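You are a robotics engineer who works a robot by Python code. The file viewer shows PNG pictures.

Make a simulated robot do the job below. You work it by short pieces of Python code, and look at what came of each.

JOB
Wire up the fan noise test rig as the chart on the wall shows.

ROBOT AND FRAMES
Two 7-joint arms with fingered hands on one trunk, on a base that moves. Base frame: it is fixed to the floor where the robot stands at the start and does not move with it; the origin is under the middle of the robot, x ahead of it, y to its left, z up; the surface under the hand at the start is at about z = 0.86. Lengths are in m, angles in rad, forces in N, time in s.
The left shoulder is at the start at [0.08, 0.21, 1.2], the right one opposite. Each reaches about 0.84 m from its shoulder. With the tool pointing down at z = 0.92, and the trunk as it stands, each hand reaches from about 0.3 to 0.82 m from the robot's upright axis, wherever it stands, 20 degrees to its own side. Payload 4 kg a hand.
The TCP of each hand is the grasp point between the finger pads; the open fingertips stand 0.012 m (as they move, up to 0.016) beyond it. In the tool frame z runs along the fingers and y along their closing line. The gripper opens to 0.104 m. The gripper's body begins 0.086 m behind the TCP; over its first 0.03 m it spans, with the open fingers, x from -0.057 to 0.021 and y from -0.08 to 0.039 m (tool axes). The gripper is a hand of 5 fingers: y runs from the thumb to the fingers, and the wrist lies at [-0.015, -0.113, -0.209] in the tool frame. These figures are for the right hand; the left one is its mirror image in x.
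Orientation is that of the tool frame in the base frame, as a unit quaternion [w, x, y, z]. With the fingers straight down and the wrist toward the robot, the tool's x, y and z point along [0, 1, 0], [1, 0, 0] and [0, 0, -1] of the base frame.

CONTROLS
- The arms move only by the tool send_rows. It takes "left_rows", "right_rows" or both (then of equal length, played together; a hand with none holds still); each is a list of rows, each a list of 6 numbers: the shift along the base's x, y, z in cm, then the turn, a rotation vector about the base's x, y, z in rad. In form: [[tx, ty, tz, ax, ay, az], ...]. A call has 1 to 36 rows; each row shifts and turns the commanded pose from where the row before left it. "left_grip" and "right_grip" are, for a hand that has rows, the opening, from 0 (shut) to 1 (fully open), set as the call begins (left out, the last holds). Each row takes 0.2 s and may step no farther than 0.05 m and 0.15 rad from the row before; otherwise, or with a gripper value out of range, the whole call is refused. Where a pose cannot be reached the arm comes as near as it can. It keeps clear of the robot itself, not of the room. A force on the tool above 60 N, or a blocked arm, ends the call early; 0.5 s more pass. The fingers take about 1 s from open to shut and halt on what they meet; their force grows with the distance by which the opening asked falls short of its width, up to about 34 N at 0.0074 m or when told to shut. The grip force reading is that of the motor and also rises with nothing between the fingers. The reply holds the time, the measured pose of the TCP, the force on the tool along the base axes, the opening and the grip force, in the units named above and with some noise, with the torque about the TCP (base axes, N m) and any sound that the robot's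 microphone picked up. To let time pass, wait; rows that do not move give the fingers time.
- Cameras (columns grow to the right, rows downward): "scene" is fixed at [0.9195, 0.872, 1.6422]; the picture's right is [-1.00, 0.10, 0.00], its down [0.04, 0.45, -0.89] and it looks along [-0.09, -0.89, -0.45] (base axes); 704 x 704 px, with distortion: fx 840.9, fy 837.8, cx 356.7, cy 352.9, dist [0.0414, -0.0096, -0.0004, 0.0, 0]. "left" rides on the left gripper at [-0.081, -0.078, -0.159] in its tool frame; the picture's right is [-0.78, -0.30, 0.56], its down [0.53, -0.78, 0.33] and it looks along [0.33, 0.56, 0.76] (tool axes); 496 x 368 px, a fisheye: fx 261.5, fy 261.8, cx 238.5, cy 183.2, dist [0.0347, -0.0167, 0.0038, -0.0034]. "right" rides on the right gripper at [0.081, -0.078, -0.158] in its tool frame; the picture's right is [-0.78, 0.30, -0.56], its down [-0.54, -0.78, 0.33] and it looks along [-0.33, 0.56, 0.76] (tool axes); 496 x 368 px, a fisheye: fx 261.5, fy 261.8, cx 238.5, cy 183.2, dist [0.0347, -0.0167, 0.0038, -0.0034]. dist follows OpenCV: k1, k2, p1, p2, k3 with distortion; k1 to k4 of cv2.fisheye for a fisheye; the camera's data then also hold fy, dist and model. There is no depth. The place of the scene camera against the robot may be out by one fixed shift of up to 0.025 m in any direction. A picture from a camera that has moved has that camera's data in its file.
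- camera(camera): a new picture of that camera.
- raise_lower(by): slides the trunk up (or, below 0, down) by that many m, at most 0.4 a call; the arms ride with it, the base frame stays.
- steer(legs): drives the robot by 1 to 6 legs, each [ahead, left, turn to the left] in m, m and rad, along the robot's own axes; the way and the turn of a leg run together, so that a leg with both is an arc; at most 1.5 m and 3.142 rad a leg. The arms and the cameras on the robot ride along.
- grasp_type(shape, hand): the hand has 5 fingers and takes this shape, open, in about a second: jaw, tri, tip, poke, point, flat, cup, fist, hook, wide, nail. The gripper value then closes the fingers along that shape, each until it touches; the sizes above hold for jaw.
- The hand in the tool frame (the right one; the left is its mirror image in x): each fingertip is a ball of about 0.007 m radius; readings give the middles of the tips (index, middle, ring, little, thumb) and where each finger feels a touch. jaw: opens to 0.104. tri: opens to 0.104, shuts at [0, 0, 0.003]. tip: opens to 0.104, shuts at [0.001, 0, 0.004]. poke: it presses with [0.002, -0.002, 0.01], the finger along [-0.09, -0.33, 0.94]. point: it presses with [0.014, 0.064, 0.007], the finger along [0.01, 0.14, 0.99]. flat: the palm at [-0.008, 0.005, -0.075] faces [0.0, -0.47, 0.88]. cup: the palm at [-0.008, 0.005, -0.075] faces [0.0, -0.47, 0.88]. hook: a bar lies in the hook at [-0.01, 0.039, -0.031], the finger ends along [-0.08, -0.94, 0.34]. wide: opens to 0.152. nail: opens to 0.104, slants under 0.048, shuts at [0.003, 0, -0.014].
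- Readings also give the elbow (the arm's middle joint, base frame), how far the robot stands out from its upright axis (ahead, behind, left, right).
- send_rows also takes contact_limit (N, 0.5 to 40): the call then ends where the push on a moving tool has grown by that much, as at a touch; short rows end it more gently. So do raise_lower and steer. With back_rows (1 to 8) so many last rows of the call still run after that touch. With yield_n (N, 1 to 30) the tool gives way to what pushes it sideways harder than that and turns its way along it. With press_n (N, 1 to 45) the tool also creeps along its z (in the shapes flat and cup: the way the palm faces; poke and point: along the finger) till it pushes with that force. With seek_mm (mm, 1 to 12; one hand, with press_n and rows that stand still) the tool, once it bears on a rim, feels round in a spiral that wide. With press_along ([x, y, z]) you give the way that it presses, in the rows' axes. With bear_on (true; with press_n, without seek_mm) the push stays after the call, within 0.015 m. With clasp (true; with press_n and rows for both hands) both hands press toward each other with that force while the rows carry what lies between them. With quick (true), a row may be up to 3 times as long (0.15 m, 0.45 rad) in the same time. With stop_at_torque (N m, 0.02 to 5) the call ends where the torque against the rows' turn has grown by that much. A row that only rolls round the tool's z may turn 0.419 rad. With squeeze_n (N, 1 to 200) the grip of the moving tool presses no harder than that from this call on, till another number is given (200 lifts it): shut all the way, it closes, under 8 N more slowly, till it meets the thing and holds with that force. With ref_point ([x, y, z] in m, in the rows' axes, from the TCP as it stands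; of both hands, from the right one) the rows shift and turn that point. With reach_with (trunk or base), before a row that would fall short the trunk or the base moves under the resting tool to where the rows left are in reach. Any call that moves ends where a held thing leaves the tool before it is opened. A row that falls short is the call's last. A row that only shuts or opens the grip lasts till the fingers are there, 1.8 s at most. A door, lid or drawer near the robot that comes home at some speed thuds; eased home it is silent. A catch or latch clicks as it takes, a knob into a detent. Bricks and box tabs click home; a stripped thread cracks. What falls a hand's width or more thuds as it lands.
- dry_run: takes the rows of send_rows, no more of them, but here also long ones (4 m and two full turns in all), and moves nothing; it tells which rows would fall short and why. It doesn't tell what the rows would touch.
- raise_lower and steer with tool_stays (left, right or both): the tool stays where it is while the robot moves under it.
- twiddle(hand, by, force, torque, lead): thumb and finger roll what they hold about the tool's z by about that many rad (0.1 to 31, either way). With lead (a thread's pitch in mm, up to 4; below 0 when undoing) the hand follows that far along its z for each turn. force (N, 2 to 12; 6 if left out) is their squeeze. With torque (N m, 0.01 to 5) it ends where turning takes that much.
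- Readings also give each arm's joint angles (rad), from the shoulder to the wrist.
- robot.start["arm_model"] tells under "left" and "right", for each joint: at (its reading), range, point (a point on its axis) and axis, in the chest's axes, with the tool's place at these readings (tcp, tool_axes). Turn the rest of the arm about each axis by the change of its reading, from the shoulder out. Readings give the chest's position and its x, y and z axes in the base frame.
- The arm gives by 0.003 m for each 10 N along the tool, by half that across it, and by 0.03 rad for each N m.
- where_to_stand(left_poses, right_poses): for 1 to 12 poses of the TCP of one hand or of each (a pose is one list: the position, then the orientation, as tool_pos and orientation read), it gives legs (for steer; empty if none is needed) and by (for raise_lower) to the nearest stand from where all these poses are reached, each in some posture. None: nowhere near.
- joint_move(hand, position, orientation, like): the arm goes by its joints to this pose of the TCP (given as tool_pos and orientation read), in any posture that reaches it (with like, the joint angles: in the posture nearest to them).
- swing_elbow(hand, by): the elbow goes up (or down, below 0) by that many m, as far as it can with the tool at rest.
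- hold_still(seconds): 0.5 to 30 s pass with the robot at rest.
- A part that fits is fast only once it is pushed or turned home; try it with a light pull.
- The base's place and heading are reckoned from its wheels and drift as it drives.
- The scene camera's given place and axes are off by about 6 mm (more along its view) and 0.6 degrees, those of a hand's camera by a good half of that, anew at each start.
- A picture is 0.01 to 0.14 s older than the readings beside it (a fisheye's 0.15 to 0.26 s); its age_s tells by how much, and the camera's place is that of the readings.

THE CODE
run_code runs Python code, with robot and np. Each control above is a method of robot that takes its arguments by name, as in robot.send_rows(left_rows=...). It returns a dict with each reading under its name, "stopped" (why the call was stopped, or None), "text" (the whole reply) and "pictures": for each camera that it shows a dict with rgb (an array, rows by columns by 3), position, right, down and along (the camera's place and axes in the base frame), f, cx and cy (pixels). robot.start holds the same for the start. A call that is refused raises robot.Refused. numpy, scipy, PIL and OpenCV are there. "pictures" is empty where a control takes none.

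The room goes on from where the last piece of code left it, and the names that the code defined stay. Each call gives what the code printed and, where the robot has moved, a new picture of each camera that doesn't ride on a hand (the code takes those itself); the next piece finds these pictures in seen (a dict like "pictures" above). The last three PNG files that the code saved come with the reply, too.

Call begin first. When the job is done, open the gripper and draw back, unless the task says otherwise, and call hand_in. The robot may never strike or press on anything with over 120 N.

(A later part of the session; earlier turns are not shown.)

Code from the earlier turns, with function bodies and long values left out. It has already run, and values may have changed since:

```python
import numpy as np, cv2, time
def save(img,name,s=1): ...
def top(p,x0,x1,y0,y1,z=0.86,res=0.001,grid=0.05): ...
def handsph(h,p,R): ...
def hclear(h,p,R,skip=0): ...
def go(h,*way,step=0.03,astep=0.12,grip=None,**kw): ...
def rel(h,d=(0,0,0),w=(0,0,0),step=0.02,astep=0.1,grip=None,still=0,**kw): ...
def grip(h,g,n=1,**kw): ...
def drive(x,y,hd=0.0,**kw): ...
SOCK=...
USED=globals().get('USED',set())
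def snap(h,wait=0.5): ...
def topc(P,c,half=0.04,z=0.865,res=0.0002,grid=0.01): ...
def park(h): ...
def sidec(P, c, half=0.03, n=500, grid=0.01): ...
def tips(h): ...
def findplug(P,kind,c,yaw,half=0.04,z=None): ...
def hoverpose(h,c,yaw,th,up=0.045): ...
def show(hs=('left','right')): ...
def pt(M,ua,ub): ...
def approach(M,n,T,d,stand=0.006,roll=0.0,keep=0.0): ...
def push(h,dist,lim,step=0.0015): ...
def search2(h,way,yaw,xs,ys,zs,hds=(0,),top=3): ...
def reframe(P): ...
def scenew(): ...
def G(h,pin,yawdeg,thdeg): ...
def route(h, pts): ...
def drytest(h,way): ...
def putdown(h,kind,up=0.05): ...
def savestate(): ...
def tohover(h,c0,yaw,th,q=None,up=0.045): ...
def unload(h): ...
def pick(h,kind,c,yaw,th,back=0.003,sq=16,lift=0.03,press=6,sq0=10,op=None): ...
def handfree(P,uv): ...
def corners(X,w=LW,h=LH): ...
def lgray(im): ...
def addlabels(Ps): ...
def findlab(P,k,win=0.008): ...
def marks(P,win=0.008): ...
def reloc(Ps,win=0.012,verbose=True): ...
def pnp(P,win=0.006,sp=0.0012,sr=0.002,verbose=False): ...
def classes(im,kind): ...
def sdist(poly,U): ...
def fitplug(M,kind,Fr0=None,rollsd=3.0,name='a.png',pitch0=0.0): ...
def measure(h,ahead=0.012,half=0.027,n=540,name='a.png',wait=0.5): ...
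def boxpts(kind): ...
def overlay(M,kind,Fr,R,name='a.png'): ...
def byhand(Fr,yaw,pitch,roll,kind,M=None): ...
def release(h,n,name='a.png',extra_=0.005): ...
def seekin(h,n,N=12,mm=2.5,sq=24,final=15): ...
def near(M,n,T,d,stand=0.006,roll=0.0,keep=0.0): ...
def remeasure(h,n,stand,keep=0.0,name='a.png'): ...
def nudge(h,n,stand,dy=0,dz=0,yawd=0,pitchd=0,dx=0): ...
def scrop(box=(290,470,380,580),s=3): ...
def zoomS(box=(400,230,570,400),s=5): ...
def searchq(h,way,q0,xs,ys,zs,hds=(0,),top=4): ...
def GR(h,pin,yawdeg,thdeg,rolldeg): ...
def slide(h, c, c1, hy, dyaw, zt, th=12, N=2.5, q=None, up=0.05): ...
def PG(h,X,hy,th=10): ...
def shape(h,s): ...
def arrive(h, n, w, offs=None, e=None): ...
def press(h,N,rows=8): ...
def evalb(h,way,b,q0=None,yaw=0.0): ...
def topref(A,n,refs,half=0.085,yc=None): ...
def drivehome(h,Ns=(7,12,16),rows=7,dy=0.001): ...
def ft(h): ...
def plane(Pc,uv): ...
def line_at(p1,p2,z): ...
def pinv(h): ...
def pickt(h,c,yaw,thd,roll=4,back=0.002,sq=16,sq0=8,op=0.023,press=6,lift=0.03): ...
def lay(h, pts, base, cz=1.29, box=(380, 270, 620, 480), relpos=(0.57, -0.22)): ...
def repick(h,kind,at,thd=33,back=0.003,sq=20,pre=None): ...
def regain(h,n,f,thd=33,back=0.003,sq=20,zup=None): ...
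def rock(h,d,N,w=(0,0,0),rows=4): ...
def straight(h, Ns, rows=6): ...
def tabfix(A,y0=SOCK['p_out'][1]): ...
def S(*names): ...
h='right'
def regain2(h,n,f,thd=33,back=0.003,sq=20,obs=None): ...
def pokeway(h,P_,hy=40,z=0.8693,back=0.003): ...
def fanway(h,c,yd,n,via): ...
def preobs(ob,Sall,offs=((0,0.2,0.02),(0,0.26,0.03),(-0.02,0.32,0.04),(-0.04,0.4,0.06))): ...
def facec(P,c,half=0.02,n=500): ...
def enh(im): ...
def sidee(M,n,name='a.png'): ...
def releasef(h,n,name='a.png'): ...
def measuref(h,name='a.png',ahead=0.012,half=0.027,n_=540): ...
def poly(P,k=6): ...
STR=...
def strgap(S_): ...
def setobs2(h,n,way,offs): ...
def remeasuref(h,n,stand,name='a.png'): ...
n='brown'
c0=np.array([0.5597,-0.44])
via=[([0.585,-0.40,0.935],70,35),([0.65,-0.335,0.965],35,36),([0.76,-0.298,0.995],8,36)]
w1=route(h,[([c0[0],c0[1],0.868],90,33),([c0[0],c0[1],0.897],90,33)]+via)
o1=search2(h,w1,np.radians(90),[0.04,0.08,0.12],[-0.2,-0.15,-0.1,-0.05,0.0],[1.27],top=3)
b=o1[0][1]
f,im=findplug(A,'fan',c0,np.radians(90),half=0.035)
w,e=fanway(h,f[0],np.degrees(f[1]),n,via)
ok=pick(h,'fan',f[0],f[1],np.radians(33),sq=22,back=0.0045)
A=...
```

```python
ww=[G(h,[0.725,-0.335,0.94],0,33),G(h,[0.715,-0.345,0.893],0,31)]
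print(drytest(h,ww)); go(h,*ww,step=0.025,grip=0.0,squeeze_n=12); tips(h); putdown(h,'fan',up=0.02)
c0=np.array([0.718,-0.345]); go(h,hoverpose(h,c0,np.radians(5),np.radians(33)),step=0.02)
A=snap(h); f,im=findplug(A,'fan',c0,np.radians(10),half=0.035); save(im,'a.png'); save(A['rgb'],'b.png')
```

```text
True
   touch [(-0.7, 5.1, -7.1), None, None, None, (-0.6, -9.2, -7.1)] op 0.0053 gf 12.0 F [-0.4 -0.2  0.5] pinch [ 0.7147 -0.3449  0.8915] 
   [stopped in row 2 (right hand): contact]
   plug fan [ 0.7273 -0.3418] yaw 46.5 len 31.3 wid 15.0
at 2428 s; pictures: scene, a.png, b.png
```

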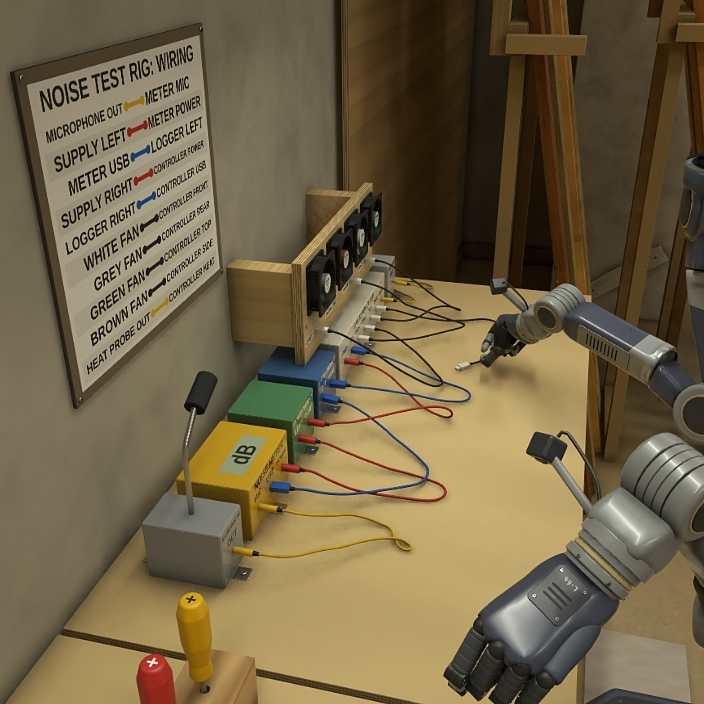

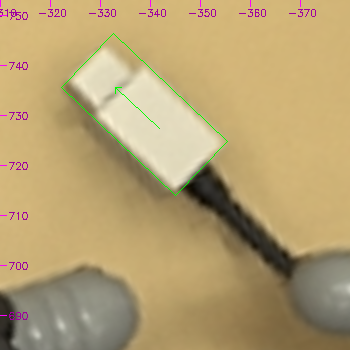

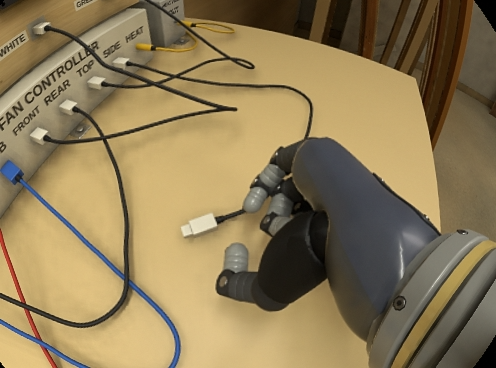

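```python
via=[([0.745,-0.325,0.94],28,35),([0.79,-0.298,0.99],5,35)]
w,e=fanway(h,f[0],np.degrees(f[1]),n,via); print(len(w),drytest(h,w+[e]))
go(h,hoverpose(h,f[0],f[1],np.radians(33)),step=0.02); A=snap(h); reloc([A],win=0.012); f,im=findplug(A,'fan',f[0],f[1],half=0.035); save(im,'a.png')
w,e=fanway(h,f[0],np.degrees(f[1]),n,via)
ok=pick(h,'fan',f[0],f[1],np.radians(33),sq=20,back=0.004,lift=0.02); print(ok)
```

```text
6 True
reloc n=11 [-0.4  1.2 -2.   0.9] med px 0.06
   plug fan [ 0.7274 -0.3377] yaw 46.0 len 29.7 wid 15.1
   [stopped in row 5 (right hand): contact]
   touch [(0.7, 9.1, -11.0), None, (-33.5, 23.9, -28.8), None, (1.2, -13.4, -12.2)] op 0.0114 gf 9.7 F [-0.3  0.1  6.2] pinch [ 0.7254 -0.3409  0.8673] 
   touch [(0.3, 5.7, -10.4), None, None, None, (0.6, -8.1, -12.2)] op 0.0072 gf 9.1 F [-0.6 -1.2 -0.8] pinch [ 0.7259 -0.3424  0.8843] 
True
at 2437 s; pictures: scene, a.png
```

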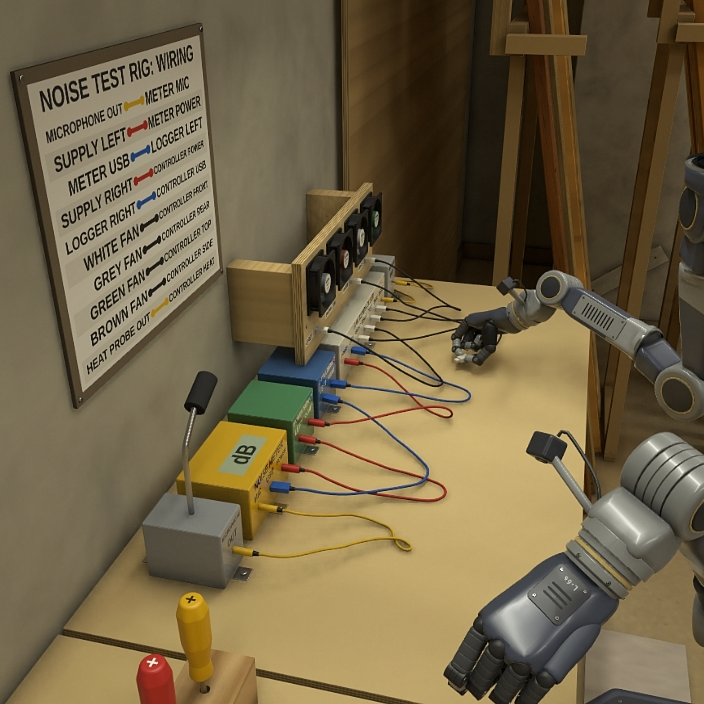

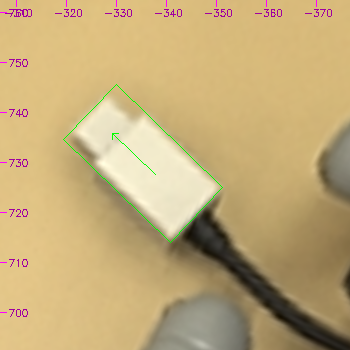

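```python
go(h,*w[2:-2],step=0.02,astep=0.11); r=go(h,w[-2],step=0.015,contact_limit=2.5); tips(h)
A=snap(h,0.5); reloc([A],win=0.012); print(marks(A).keys())
r=go(h,w[-1],step=0.012,contact_limit=2.5)
setobs2(h,n,[w[-1],e],[(-0.05,0.25,0.06),(-0.06,0.28,0.07),(-0.06,0.33,0.08),(-0.08,0.3,0.09),(-0.08,0.38,0.1)]); M=measuref(h); save(np.hstack([M['A']['rgb'],M['B']['rgb']]),'b.png')
```

```text
touch [(2.5, 6.3, -9.9), None, None, None, (0.8, -7.7, -11.1)] op 0.0065 gf 8.9 F [-1.3  0.1 -0.4] pinch [ 0.8793 -0.2941  0.995 ] 
reloc n=7 [ 1.8  0.9  1.2 -3. ] med px 0.18
dict_keys(['brown', 'c_powa', 'c_usba', 'c_frontb', 'browna', 'whitea', 'greena'])
[((-0.05, 0.25, 0.06), np.float64(0.043)), ((-0.06, 0.28, 0.07), np.float64(0.039)), ((-0.06, 0.28, 0.07), np.float64(0.017)), ((-0.06, 0.28, 0.07), np.float64(0.073)), ((-0.06, 0.33, 0.08), np.float64(0.085)), ((-0.06, 0.33, 0.08), np.float64(0.065)), ((-0.06, 0.33, 0.08), np.float64(0.117)), ((-0.08, 0.3, 0.09), np.float64(0.063)), ((-0.08, 0.3, 0.09), np.float64(0.09)), ((-0.08, 0.3, 0.09), np.float64(0.044)), ((-0.08, 0.38, 0.1), np.float64(0.161)), ((-0.08, 0.38, 0.1), np.float64(0.14)), ((-0.08, 0.38, 0.1), np.float64(0.141))]
   observer (-0.06, 0.28, 0.07) (347, 55) [ 0.7817 -0.1669  1.0012]
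   touch [(1.9, 5.2, -10.0), None, None, None, (0.6, -9.4, -12.7)] op 0.0066 gf 8.8 F [-0.   0.3  0.1] pinch [ 0.9221 -0.2942  0.9957] 
   side marks 3 c [ 0.9341 -0.2942  0.9927]
at 2454 s; pictures: scene, a.png, b.png
```

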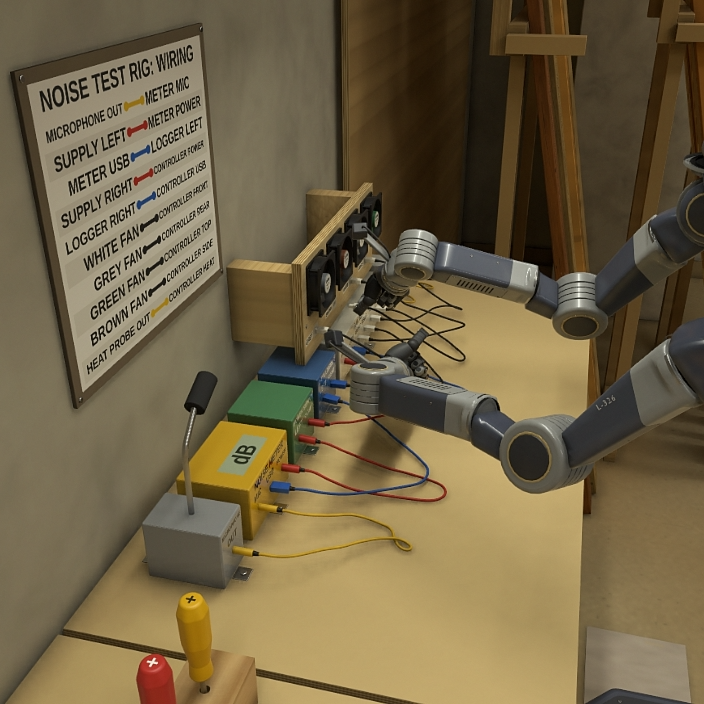

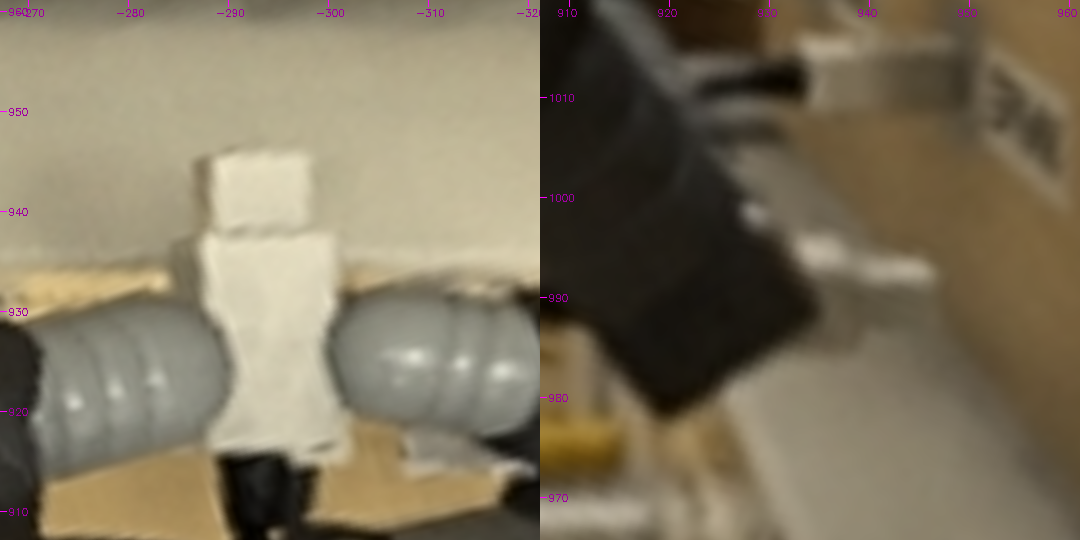

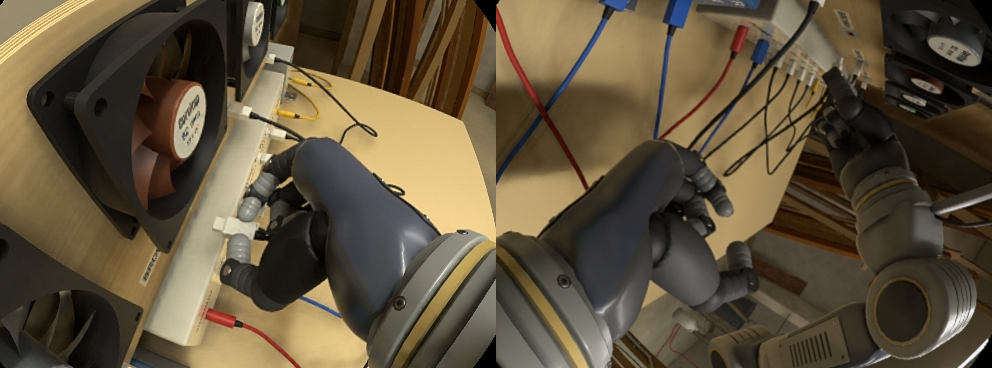

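```python
Fr=pt(M,(252,236),(852,298)); T,d,roll=byhand(Fr,1.8,-2.0,0,'fan',M)
save(np.hstack([facec(A,SOCK[n]),sidec(M['B'],SOCK[n],0.02,500)]),'a.png')
```

```text
pt [ 0.9381 -0.2936  0.99  ] [array([-0.1, -0. ]), array([-0. ,  0.1])]
at 2454 s; pictures: b.png, a.png
```

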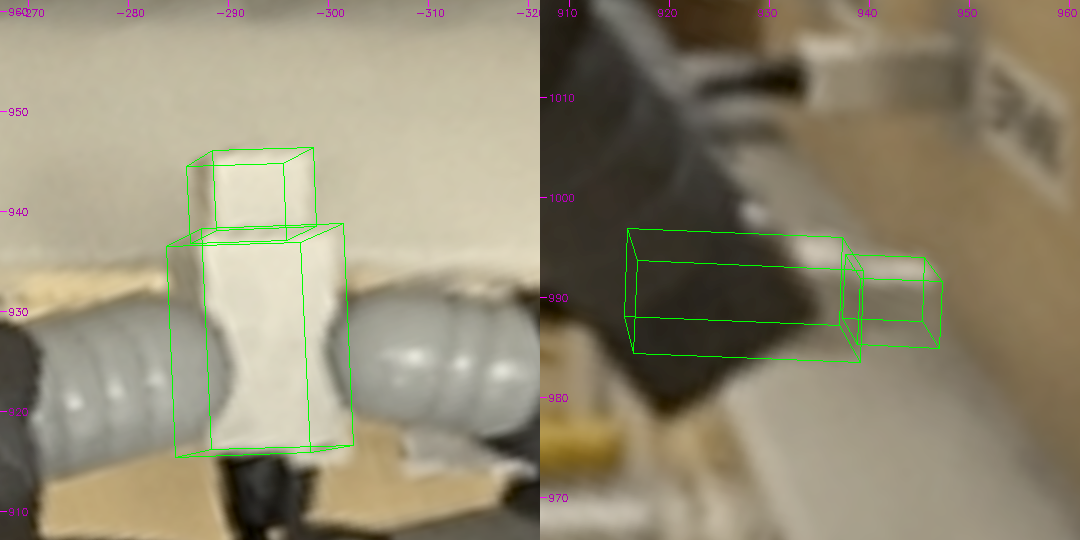

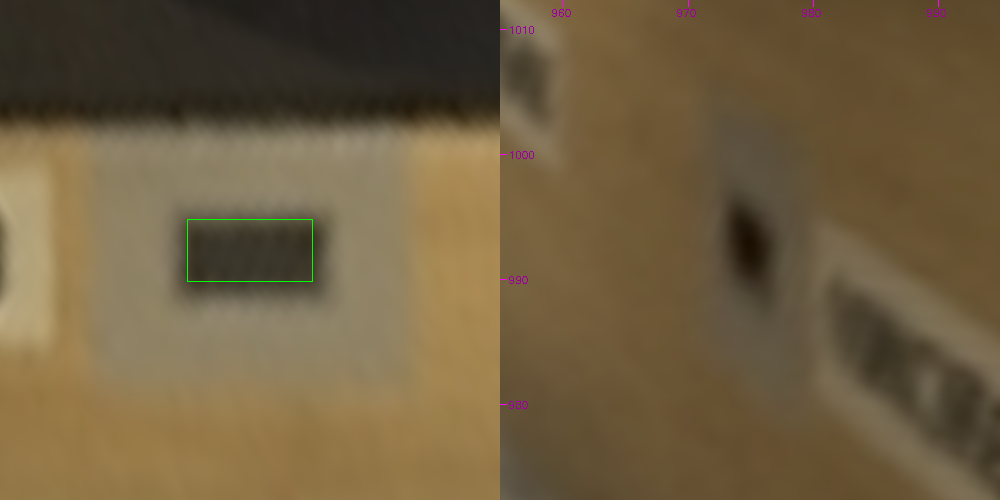

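```python
T,d,roll=byhand(Fr+[-0.0003,0.0001,0.0003],1.8,-1.5,0,'fan')
if approach(M,n,T,d,stand=0.005): print(M['p1']+M['R1']@pinv(h)); M2=remeasuref(h,n,0.005)
```

```text
pitch -1.5 yaw 1.8 new tilt 35.6 clear 0.006
   observer aside 0.00 gap 0.062
   arrival error [0.9 1.1 0.1]
[ 0.9462 -0.2938  0.9972]
   touch [(1.9, 4.5, -10.1), None, None, None, (0.4, -8.8, -11.8)] op 0.0066 gf 9.1 F [0.  0.2 0.4] pinch [ 0.947  -0.2926  0.9974] 
   side marks 2
at 2456 s; pictures: scene, a.png, b.png
```

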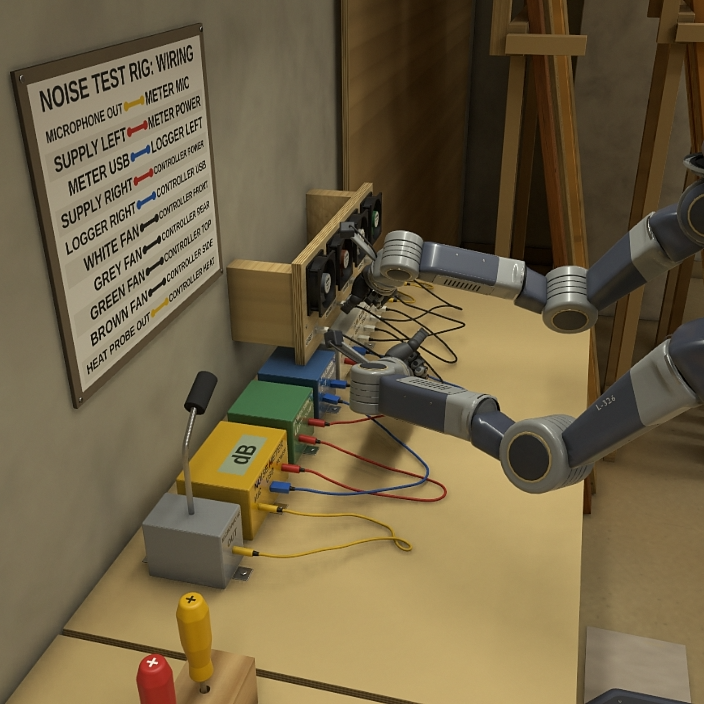

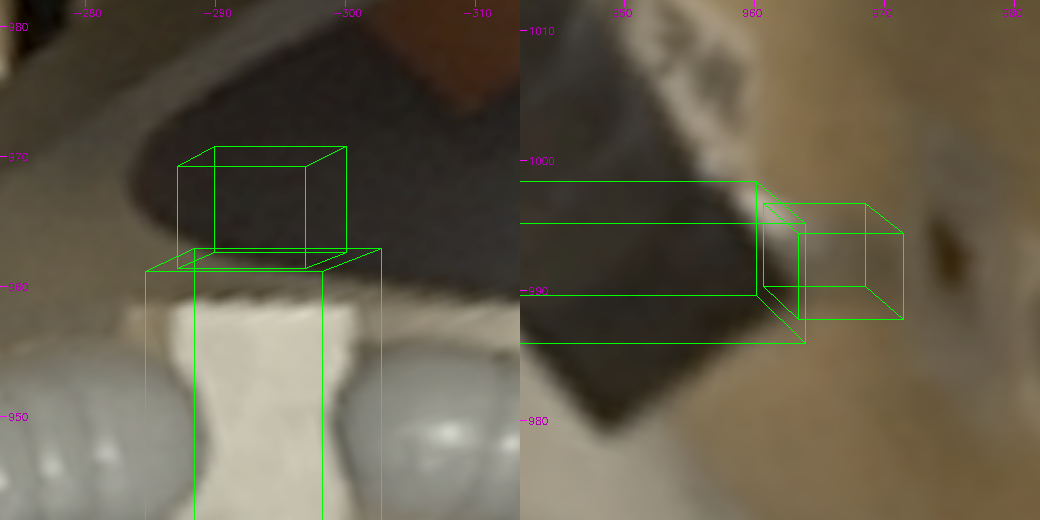

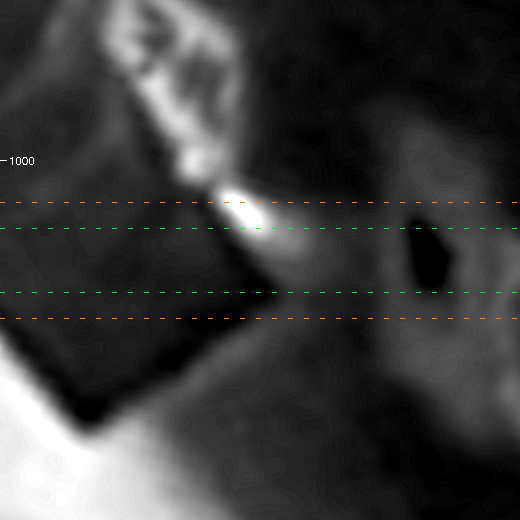

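```python
rel(h,[0,-0.0012,0.0],still=2); tips(h); m,r=push(h,0.012,2.5,step=0.0008); M2=remeasuref(h,n,0.005-m)
```

```text
touch [(2.7, 5.4, -9.4), None, None, None, (1.2, -9.3, -12.1)] op 0.0066 gf 9.3 F [-0.  -0.1  0. ] pinch [ 0.9462 -0.2951  0.9975] 
   [stopped in row 12 (right hand): contact]
   moved [ 7.9 -0.1  0. ]
   touch [(2.5, 5.5, -9.2), None, None, None, (0.7, -7.9, -11.3)] op 0.0066 gf 17.4 F [-1.3 -1.1  0.3] pinch [ 0.9541 -0.2952  0.9975] 
   touch [(0.9, 6.7, -8.2), None, None, None, (0.1, -8.3, -10.3)] op 0.0065 gf 14.3 F [-1.3 -1.9 -0.4] pinch [ 0.9544 -0.2937  0.9975] 
   side marks 1
at 2461 s; pictures: scene, a.png, b.png
```

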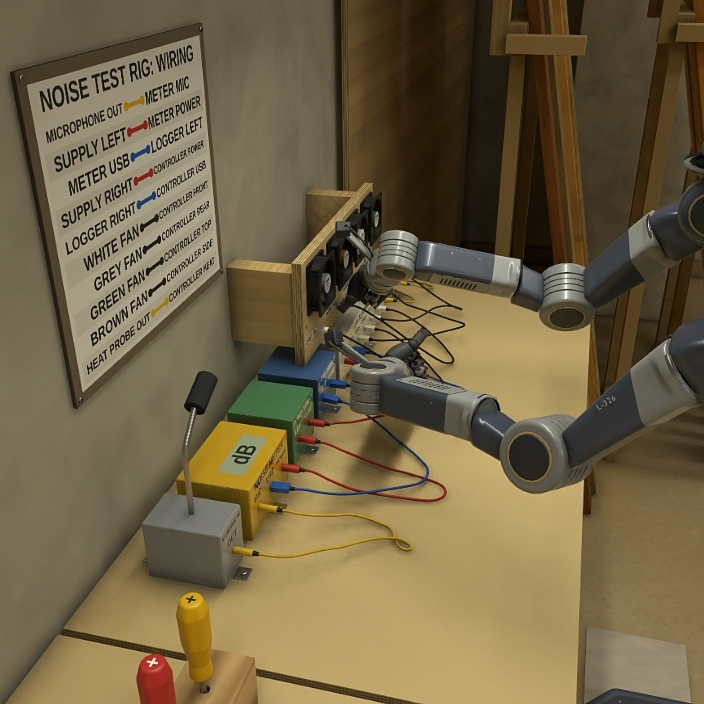

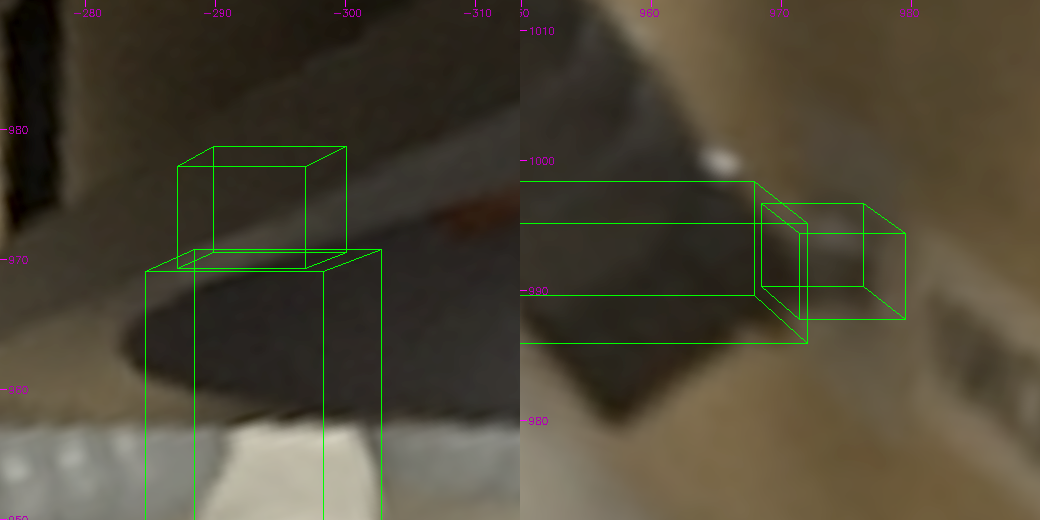

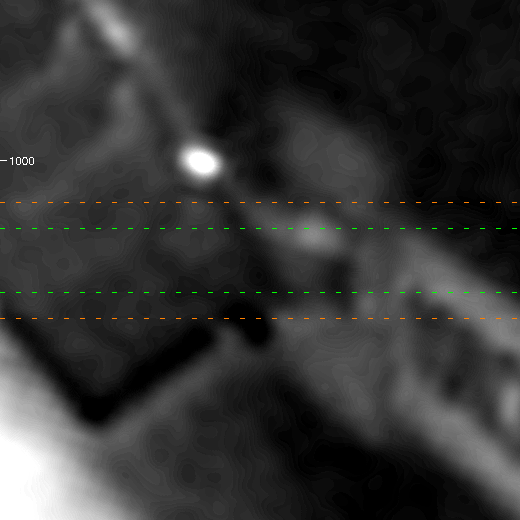

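```python
rel(h,[0,-0.0007,-0.0005]); grip(h,0.0,squeeze_n=24); ok=straight(h,(6,11,15,18)); print(ok)
if ok:
    releasef(h,n); rel('left',[-0.05,0.08,0.09],step=0.04); rel(h,[-0.08,-0.03,0.05],step=0.04); park('left')
    save(top(scenew(),0.45,1.0,-0.8,0.05,res=0.0008),'b.png')
else: M2=remeasuref(h,n,-0.008)
```

```text
N 6 moved [ 1.4  0.6 -0.3]
   touch [(1.1, 5.6, -10.2), None, None, None, (0.2, -9.5, -10.2)] op 0.007 gf 23.5 F [-3.6  1.3  0.7] pinch [ 0.9556 -0.2945  0.9968] 
   rock [0.0, 0.0007, 0.0] moved [ 0.5 -0.  -0.2]
   touch [(1.2, 5.2, -10.0), None, None, None, (0.7, -9.3, -10.3)] op 0.007 gf 23.9 F [-4.3  0.4  0.9] pinch [ 0.9561 -0.2945  0.9966] 
   N 11 moved [ 1.2 -1.3  0. ]
   touch [(1.2, 5.2, -9.3), None, None, None, (-0.3, -7.8, -9.9)] op 0.007 gf 24.0 F [-7.8  0.1  0.6] pinch [ 0.9573 -0.2958  0.9966] 
   [heard: snap]
   N 15 moved [ 5.7 -0.8  0.6]
   touch [(0.0, 6.4, -8.8), None, None, None, (0.3, -8.2, -10.5)] op 0.0071 gf 24.1 F [-11.1   0.5   1. ] pinch [ 0.963  -0.2965  0.9972] HEARD snap
True
at 2482 s; pictures: scene, a.png, b.png
```

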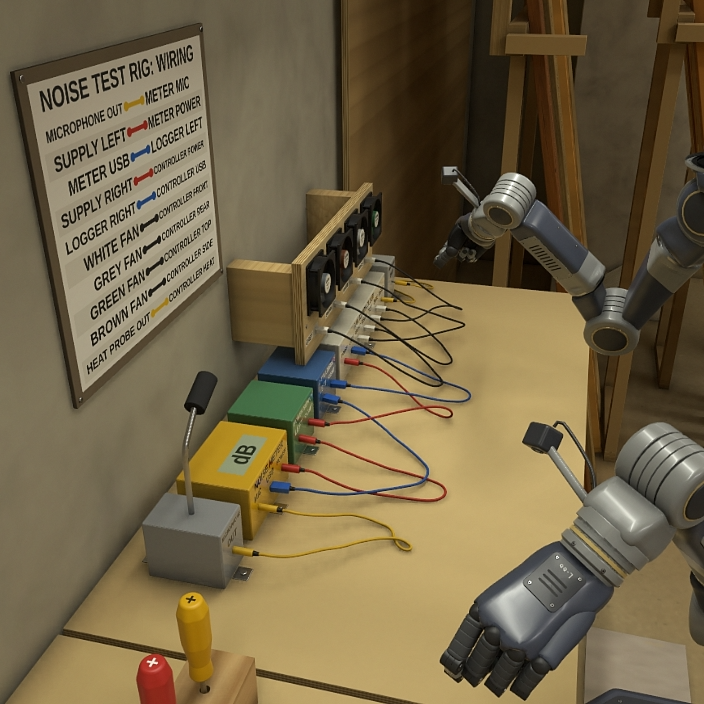

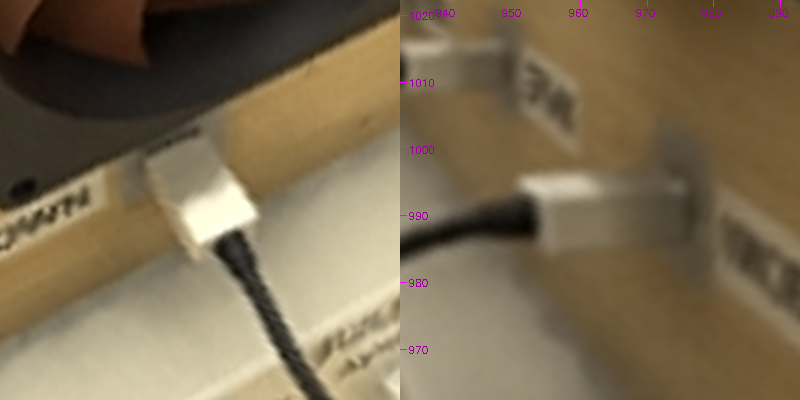

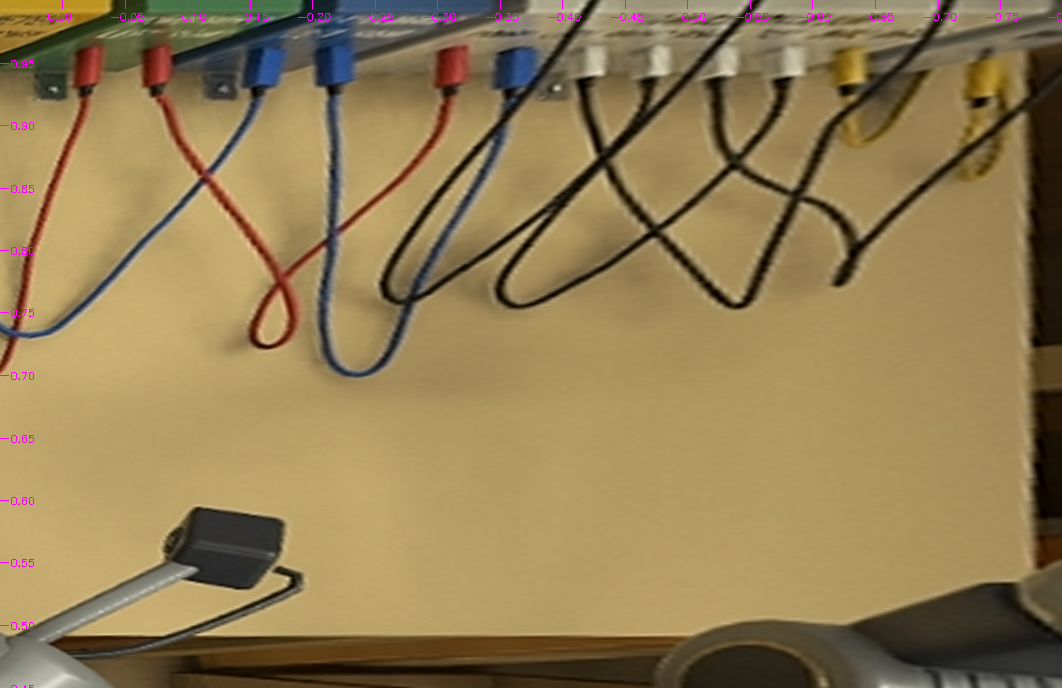

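```python
STR+= [poly([(0.95,-0.5335,0.992),(0.91,-0.535,0.98),(0.86,-0.54,0.95),(0.81,-0.55,0.915),(0.765,-0.56,0.89)]),poly([(0.95,-0.2935,0.992),(0.91,-0.297,0.975),(0.86,-0.305,0.94),(0.81,-0.315,0.905),(0.76,-0.33,0.875)])]
n='p_out'; pc=SOCK[n]-[0.024,0,0]
for th_,ro in ((30,0),(30,15),(30,25),(25,25),(25,36),(20,30),(15,36)):
    ww=[GR(h,pc+[-0.05,0,0.05],0,th_,ro),GR(h,pc,0,th_,ro),GR(h,pc+[0.012,0,0],0,th_,ro)]
    print(th_,ro,'clear %.3f'%hclear(h,*ww[-1],skip=7),'strand %.3f'%min(strgap(handsph(h,*x)) for x in ww),end='')
    evalb(h,ww,(0.28,-0.34,1.27,0.0))
```

```text
30 0 clear 0.001 strand 0.025   (0.28, -0.34, 1.27, 0.0) e 0.0000 m 0.55 c 0.085 q2 0.57 [ 0.37  0.53 -0.6   1.43 -0.44 -1.55  1.89] [ 0.23  0.67 -0.51  1.02 -0.45 -1.33  2.02] True
30 15 clear 0.017 strand 0.054   (0.28, -0.34, 1.27, 0.0) e 0.0000 m 0.56 c 0.085 q2 0.59 [ 0.43  0.55 -0.52  1.46 -0.18 -1.55  1.85] [ 0.31  0.68 -0.45  1.07 -0.19 -1.31  1.93] True
30 25 clear 0.033 strand 0.066   (0.28, -0.34, 1.27, 0.0) e 0.0000 m 0.57 c 0.088 q2 0.60 [ 0.47  0.57 -0.46  1.46 -0.   -1.55  1.82] [ 0.36  0.69 -0.42  1.07 -0.   -1.31  1.87] True
25 25 clear 0.028 strand 0.067   (0.28, -0.34, 1.27, 0.0) e 0.0000 m 0.50 c 0.075 q2 0.66 [ 0.46  0.63 -0.46  1.4   0.04 -1.62  1.77] [ 0.35  0.75 -0.42  1.01  0.04 -1.36  1.81] True
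25 36 clear 0.032 strand 0.072   (0.28, -0.34, 1.27, 0.0) e 0.0000 m 0.51 c 0.091 q2 0.68 [ 0.52  0.64 -0.42  1.37  0.23 -1.61  1.75] [ 0.42  0.78 -0.41  0.97  0.25 -1.35  1.75] True
20 30 clear 0.019 strand 0.070   (0.28, -0.34, 1.27, 0.0) e 0.0000 m 0.45 c 0.069 q2 0.73 [ 0.48  0.69 -0.45  1.33  0.16 -1.67  1.72] [ 0.37  0.83 -0.43  0.92  0.18 -1.41  1.73] True
15 36 clear 0.014 strand 0.073   (0.28, -0.34, 1.27, 0.0) e 0.0000 m 0.41 c 0.071 q2 0.81 [ 0.51  0.76 -0.45  1.23  0.31 -1.72  1.66] [ 0.4   0.91 -0.45  0.79  0.34 -1.43  1.64] True
at 2482 s; pictures: none, as the robot has not moved
```

```python
rel(h,[-0.03,0.03,0.0]); drive(0.278,-0.34); A=snap(h); reloc([A],win=0.02)
go(h,GR(h,pc+[-0.08,0,0.10],0,28,25),step=0.03,grip=0.024/0.104); A=snap(h); reloc([A],win=0.012)
go(h,GR(h,pc+[-0.035,0.004,0.028],0,28,25),step=0.02); A=snap(h); dy=tabfix(A); show(h)
save(topc(A,[0.92,-0.6437],0.035,z=0.9003,res=0.0001),'a.png'); save(A['rgb'],'b.png')
```

```text
reloc: too few 2
reloc n=4 [ 0.1 -4.5 -0.1  0. ] med px 0.16
   tab y -0.6505 width 26.3  contrast -36
t 2491.5 base [ 0.2754 -0.3417 -0.0019] cz 1.273
  right [ 0.8833 -0.636   0.9134] z [ 0.47  0.38 -0.8 ] F [ 0.2 -0.2 -0.3] op 0.024 q [ 0.48  0.58 -0.52  1.36  0.03 -1.48  1.84]
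at 2492 s; pictures: scene, a.png, b.png
```

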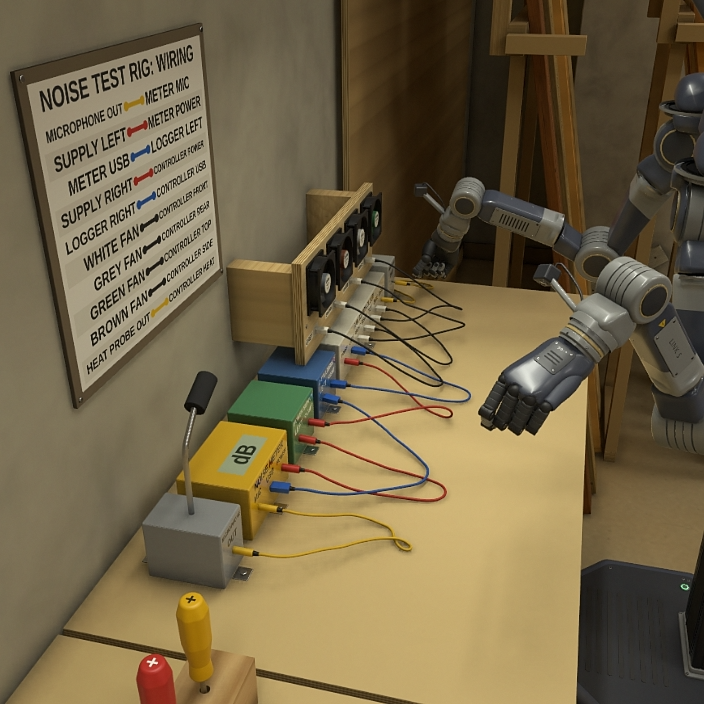

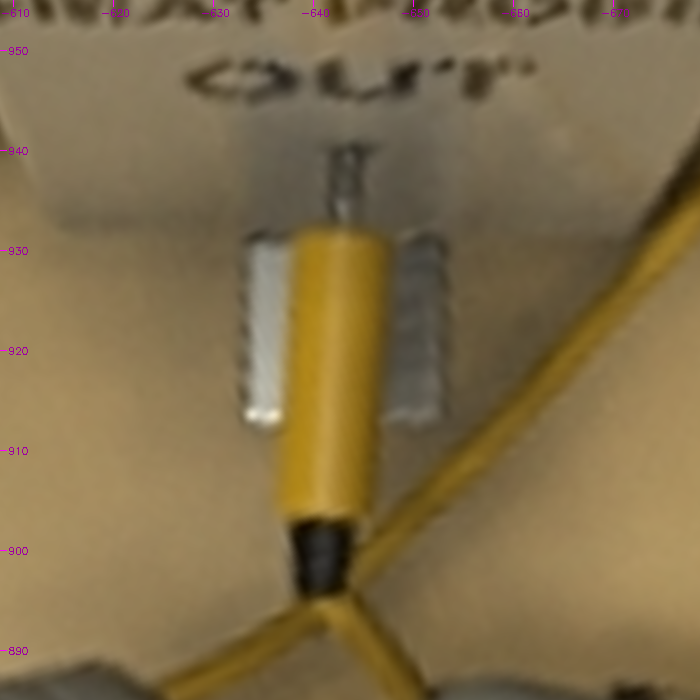

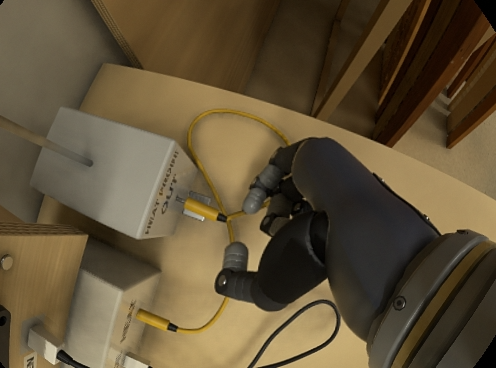

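```python
pin=np.array([0.913,-0.6426,0.8977]); dn=np.array([0,np.sin(np.radians(25)),-np.cos(np.radians(25))])
go(h,GR(h,pin-0.025*dn,0,28,25),step=0.012,grip=0.021/0.104)
r=go(h,GR(h,pin,0,28,25),step=0.004,contact_limit=2.0); tips(h)
if not r['stopped']:
    grip(h,0.0,n=2,squeeze_n=8); tips(h); grip(h,0.0,n=2,squeeze_n=20); tips(h)
A=snap(h); save(topc(A,[0.92,-0.6437],0.035,z=0.9003,res=0.0001),'a.png')
```

```text
touch None op 0.0211 gf 0.0 F [-0.6 -0.2  0.5] pinch [ 0.9146 -0.6429  0.8976] 
   touch [(4.1, 3.0, -14.3), None, None, None, (2.0, -7.2, -15.1)] op 0.004 gf 7.5 F [-0.2  0.   0. ] pinch [ 0.9144 -0.6431  0.8979] 
   touch [(4.4, 2.8, -15.5), None, None, None, (3.1, -7.2, -16.8)] op 0.0035 gf 20.5 F [-0.3 -0.1 -0. ] pinch [ 0.9145 -0.6432  0.8978]
at 2498 s; pictures: scene, a.png
```

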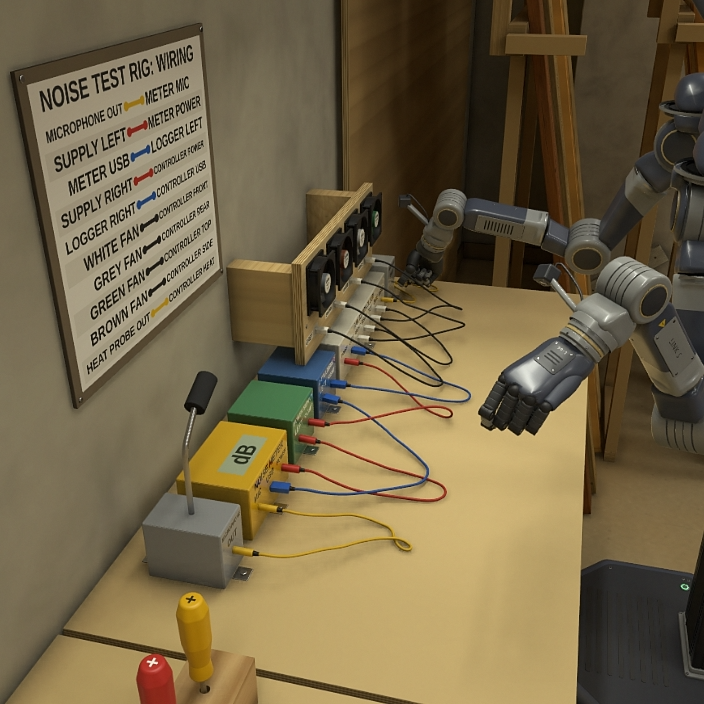

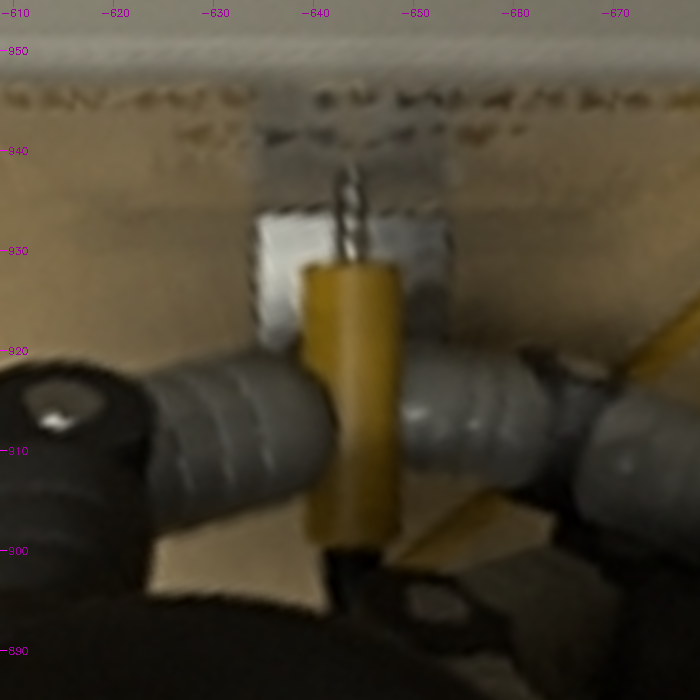

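```python
grip(h,0.0,squeeze_n=24); ok=straight(h,(6,11,15,18)); print(ok)
A=snap(h); save(topc(A,[0.92,-0.6437],0.035,z=0.9003,res=0.0001),'a.png')
```

```text
N 6 moved [ 2.9 -2.2  1.2]
   touch [(4.4, 3.9, -14.9), None, None, None, (2.7, -6.1, -16.3)] op 0.0035 gf 24.2 F [-2.7 -1.  -0. ] pinch [ 0.9174 -0.6454  0.899 ] 
   rock [0.0, -0.0005, 0.0] moved [ 0.3 -0.1  0. ]
   touch [(2.9, 4.2, -15.0), None, None, None, (1.9, -5.5, -15.7)] op 0.0035 gf 23.7 F [-5.1 -0.8  0.2] pinch [ 0.9177 -0.6455  0.899 ] 
   N 11 moved [ 1.5  1.6 -1.2]
   touch [(4.3, 2.2, -15.6), None, None, None, (1.3, -5.9, -16.8)] op 0.004 gf 23.9 F [-8.7 -0.5 -0.3] pinch [ 0.9193 -0.6439  0.8978] 
   N 15 moved [ 2.6 -0.4 -0.1]
   touch [(5.0, 4.5, -14.9), None, None, None, (0.2, -6.2, -16.6)] op 0.0038 gf 23.7 F [-12.7   0.4  -0. ] pinch [ 0.9219 -0.6443  0.8977] 
   N 18 moved [-0.1 -0.2  0.5]
   touch [(4.0, 3.9, -15.7), None, None, None, (-0.3, -4.8, -17.4)] op 0.0043 gf 24.7 F [-15.6   0.8   0.1] pinch [ 0.9217 -0.6445  0.8982] 
False
at 2506 s; pictures: scene, a.png
```

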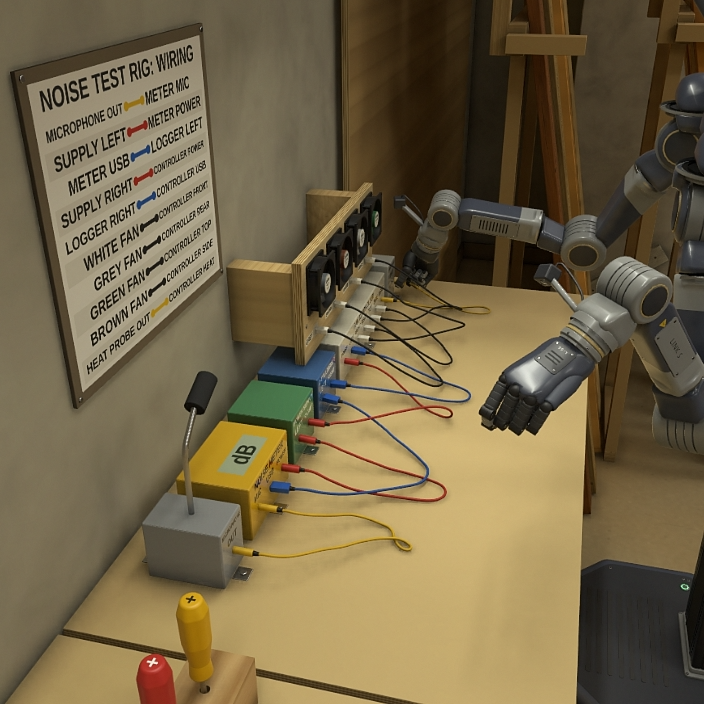

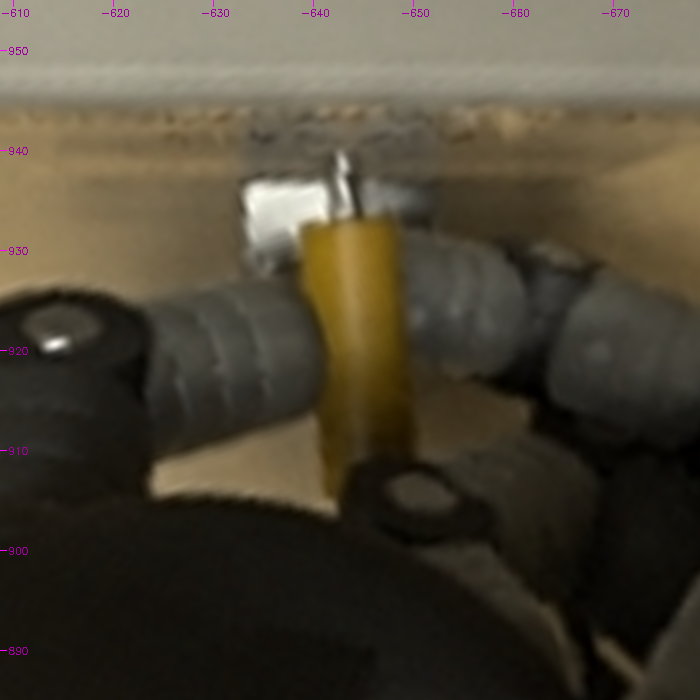

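```python
ok=rock(h,[0,0.001,0],15,w=(0,0,-0.09),rows=4); print(ok)
if not ok: ok=press(h,18,6)
A=snap(h); save(topc(A,[0.92,-0.6437],0.035,z=0.9003,res=0.0001),'a.png')
```

```text
[heard: snap]
   rock [0, 0.001, 0] moved [7.4 0.9 0.2]
   touch [(5.1, 1.7, -16.4), (-8.4, 2.2, -32.9), None, None, (1.3, -4.5, -18.4)] op 0.0004 gf 24.0 F [-8.9  1.4 -0.3] pinch [ 0.9307 -0.6425  0.8947] HEARD snap
True
at 2508 s; pictures: scene, a.png
```

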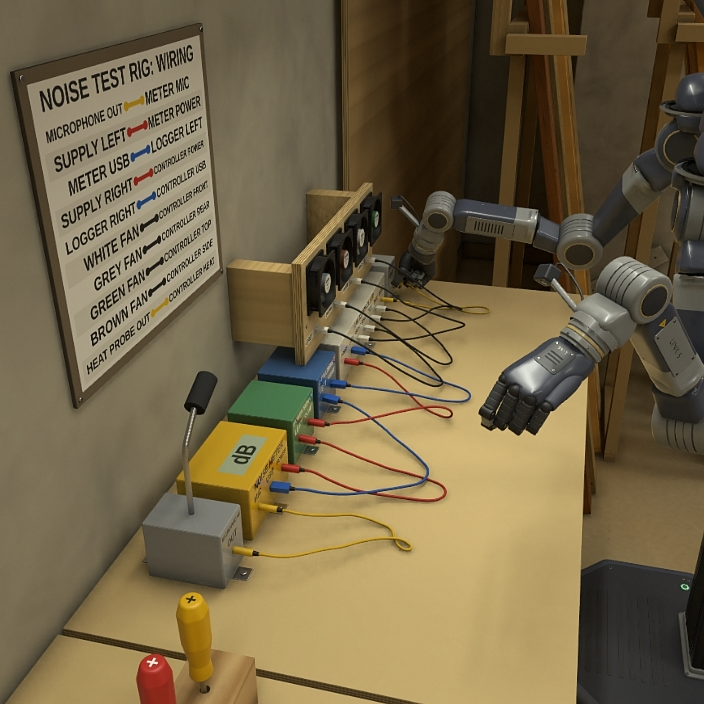

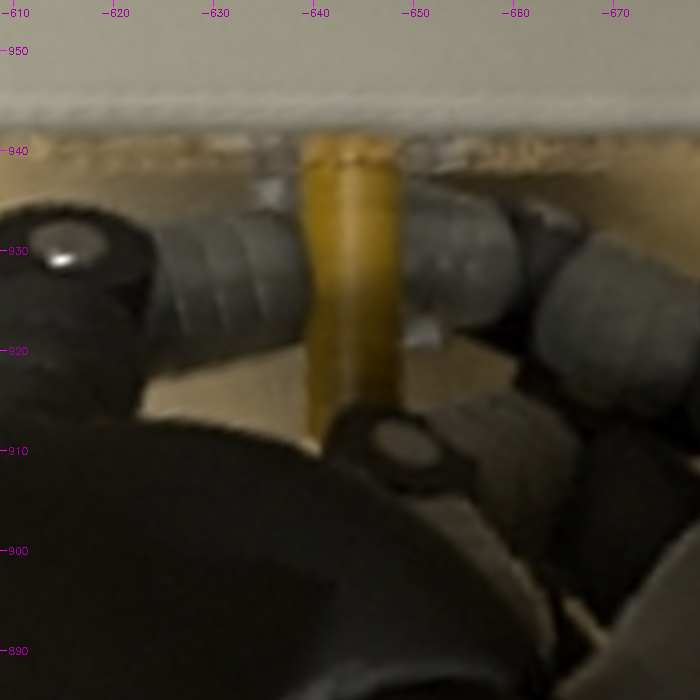

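```python
unload(h); grip(h,0.024/0.104,n=2); tips(h)
r=rel(h,list(-0.025*dn+[-0.004,0,0]),step=0.005,contact_limit=2.5); tips(h)
rel(h,[-0.035,-0.004,0.012],step=0.015); USED.add(n); savestate()
A=snap(h); save(topc(A,[0.92,-0.6437],0.035,z=0.9003,res=0.0001),'a.png'); save(A['rgb'],'b.png'); print(sorted(USED),len(USED))
```

```text
touch [None, (-10.1, 1.5, -23.3), None, None, None] op 0.0242 gf 0.0 F [-0.9  0.8 -0.6] pinch [ 0.9269 -0.6447  0.9012] 
   touch None op 0.0244 gf 0.0 F [-0.3 -0.1  0. ] pinch [ 0.9238 -0.6536  0.9216] 
['brown', 'c_front', 'c_heat', 'c_pow', 'c_rear', 'c_side', 'c_top', 'c_usb', 'green', 'grey', 'l_left', 'l_right', 'm_mic', 'm_pow', 'm_usb', 'mic_out', 'p_out', 's_left', 's_right', 'white'] 20
at 2514 s; pictures: scene, a.png, b.png
```

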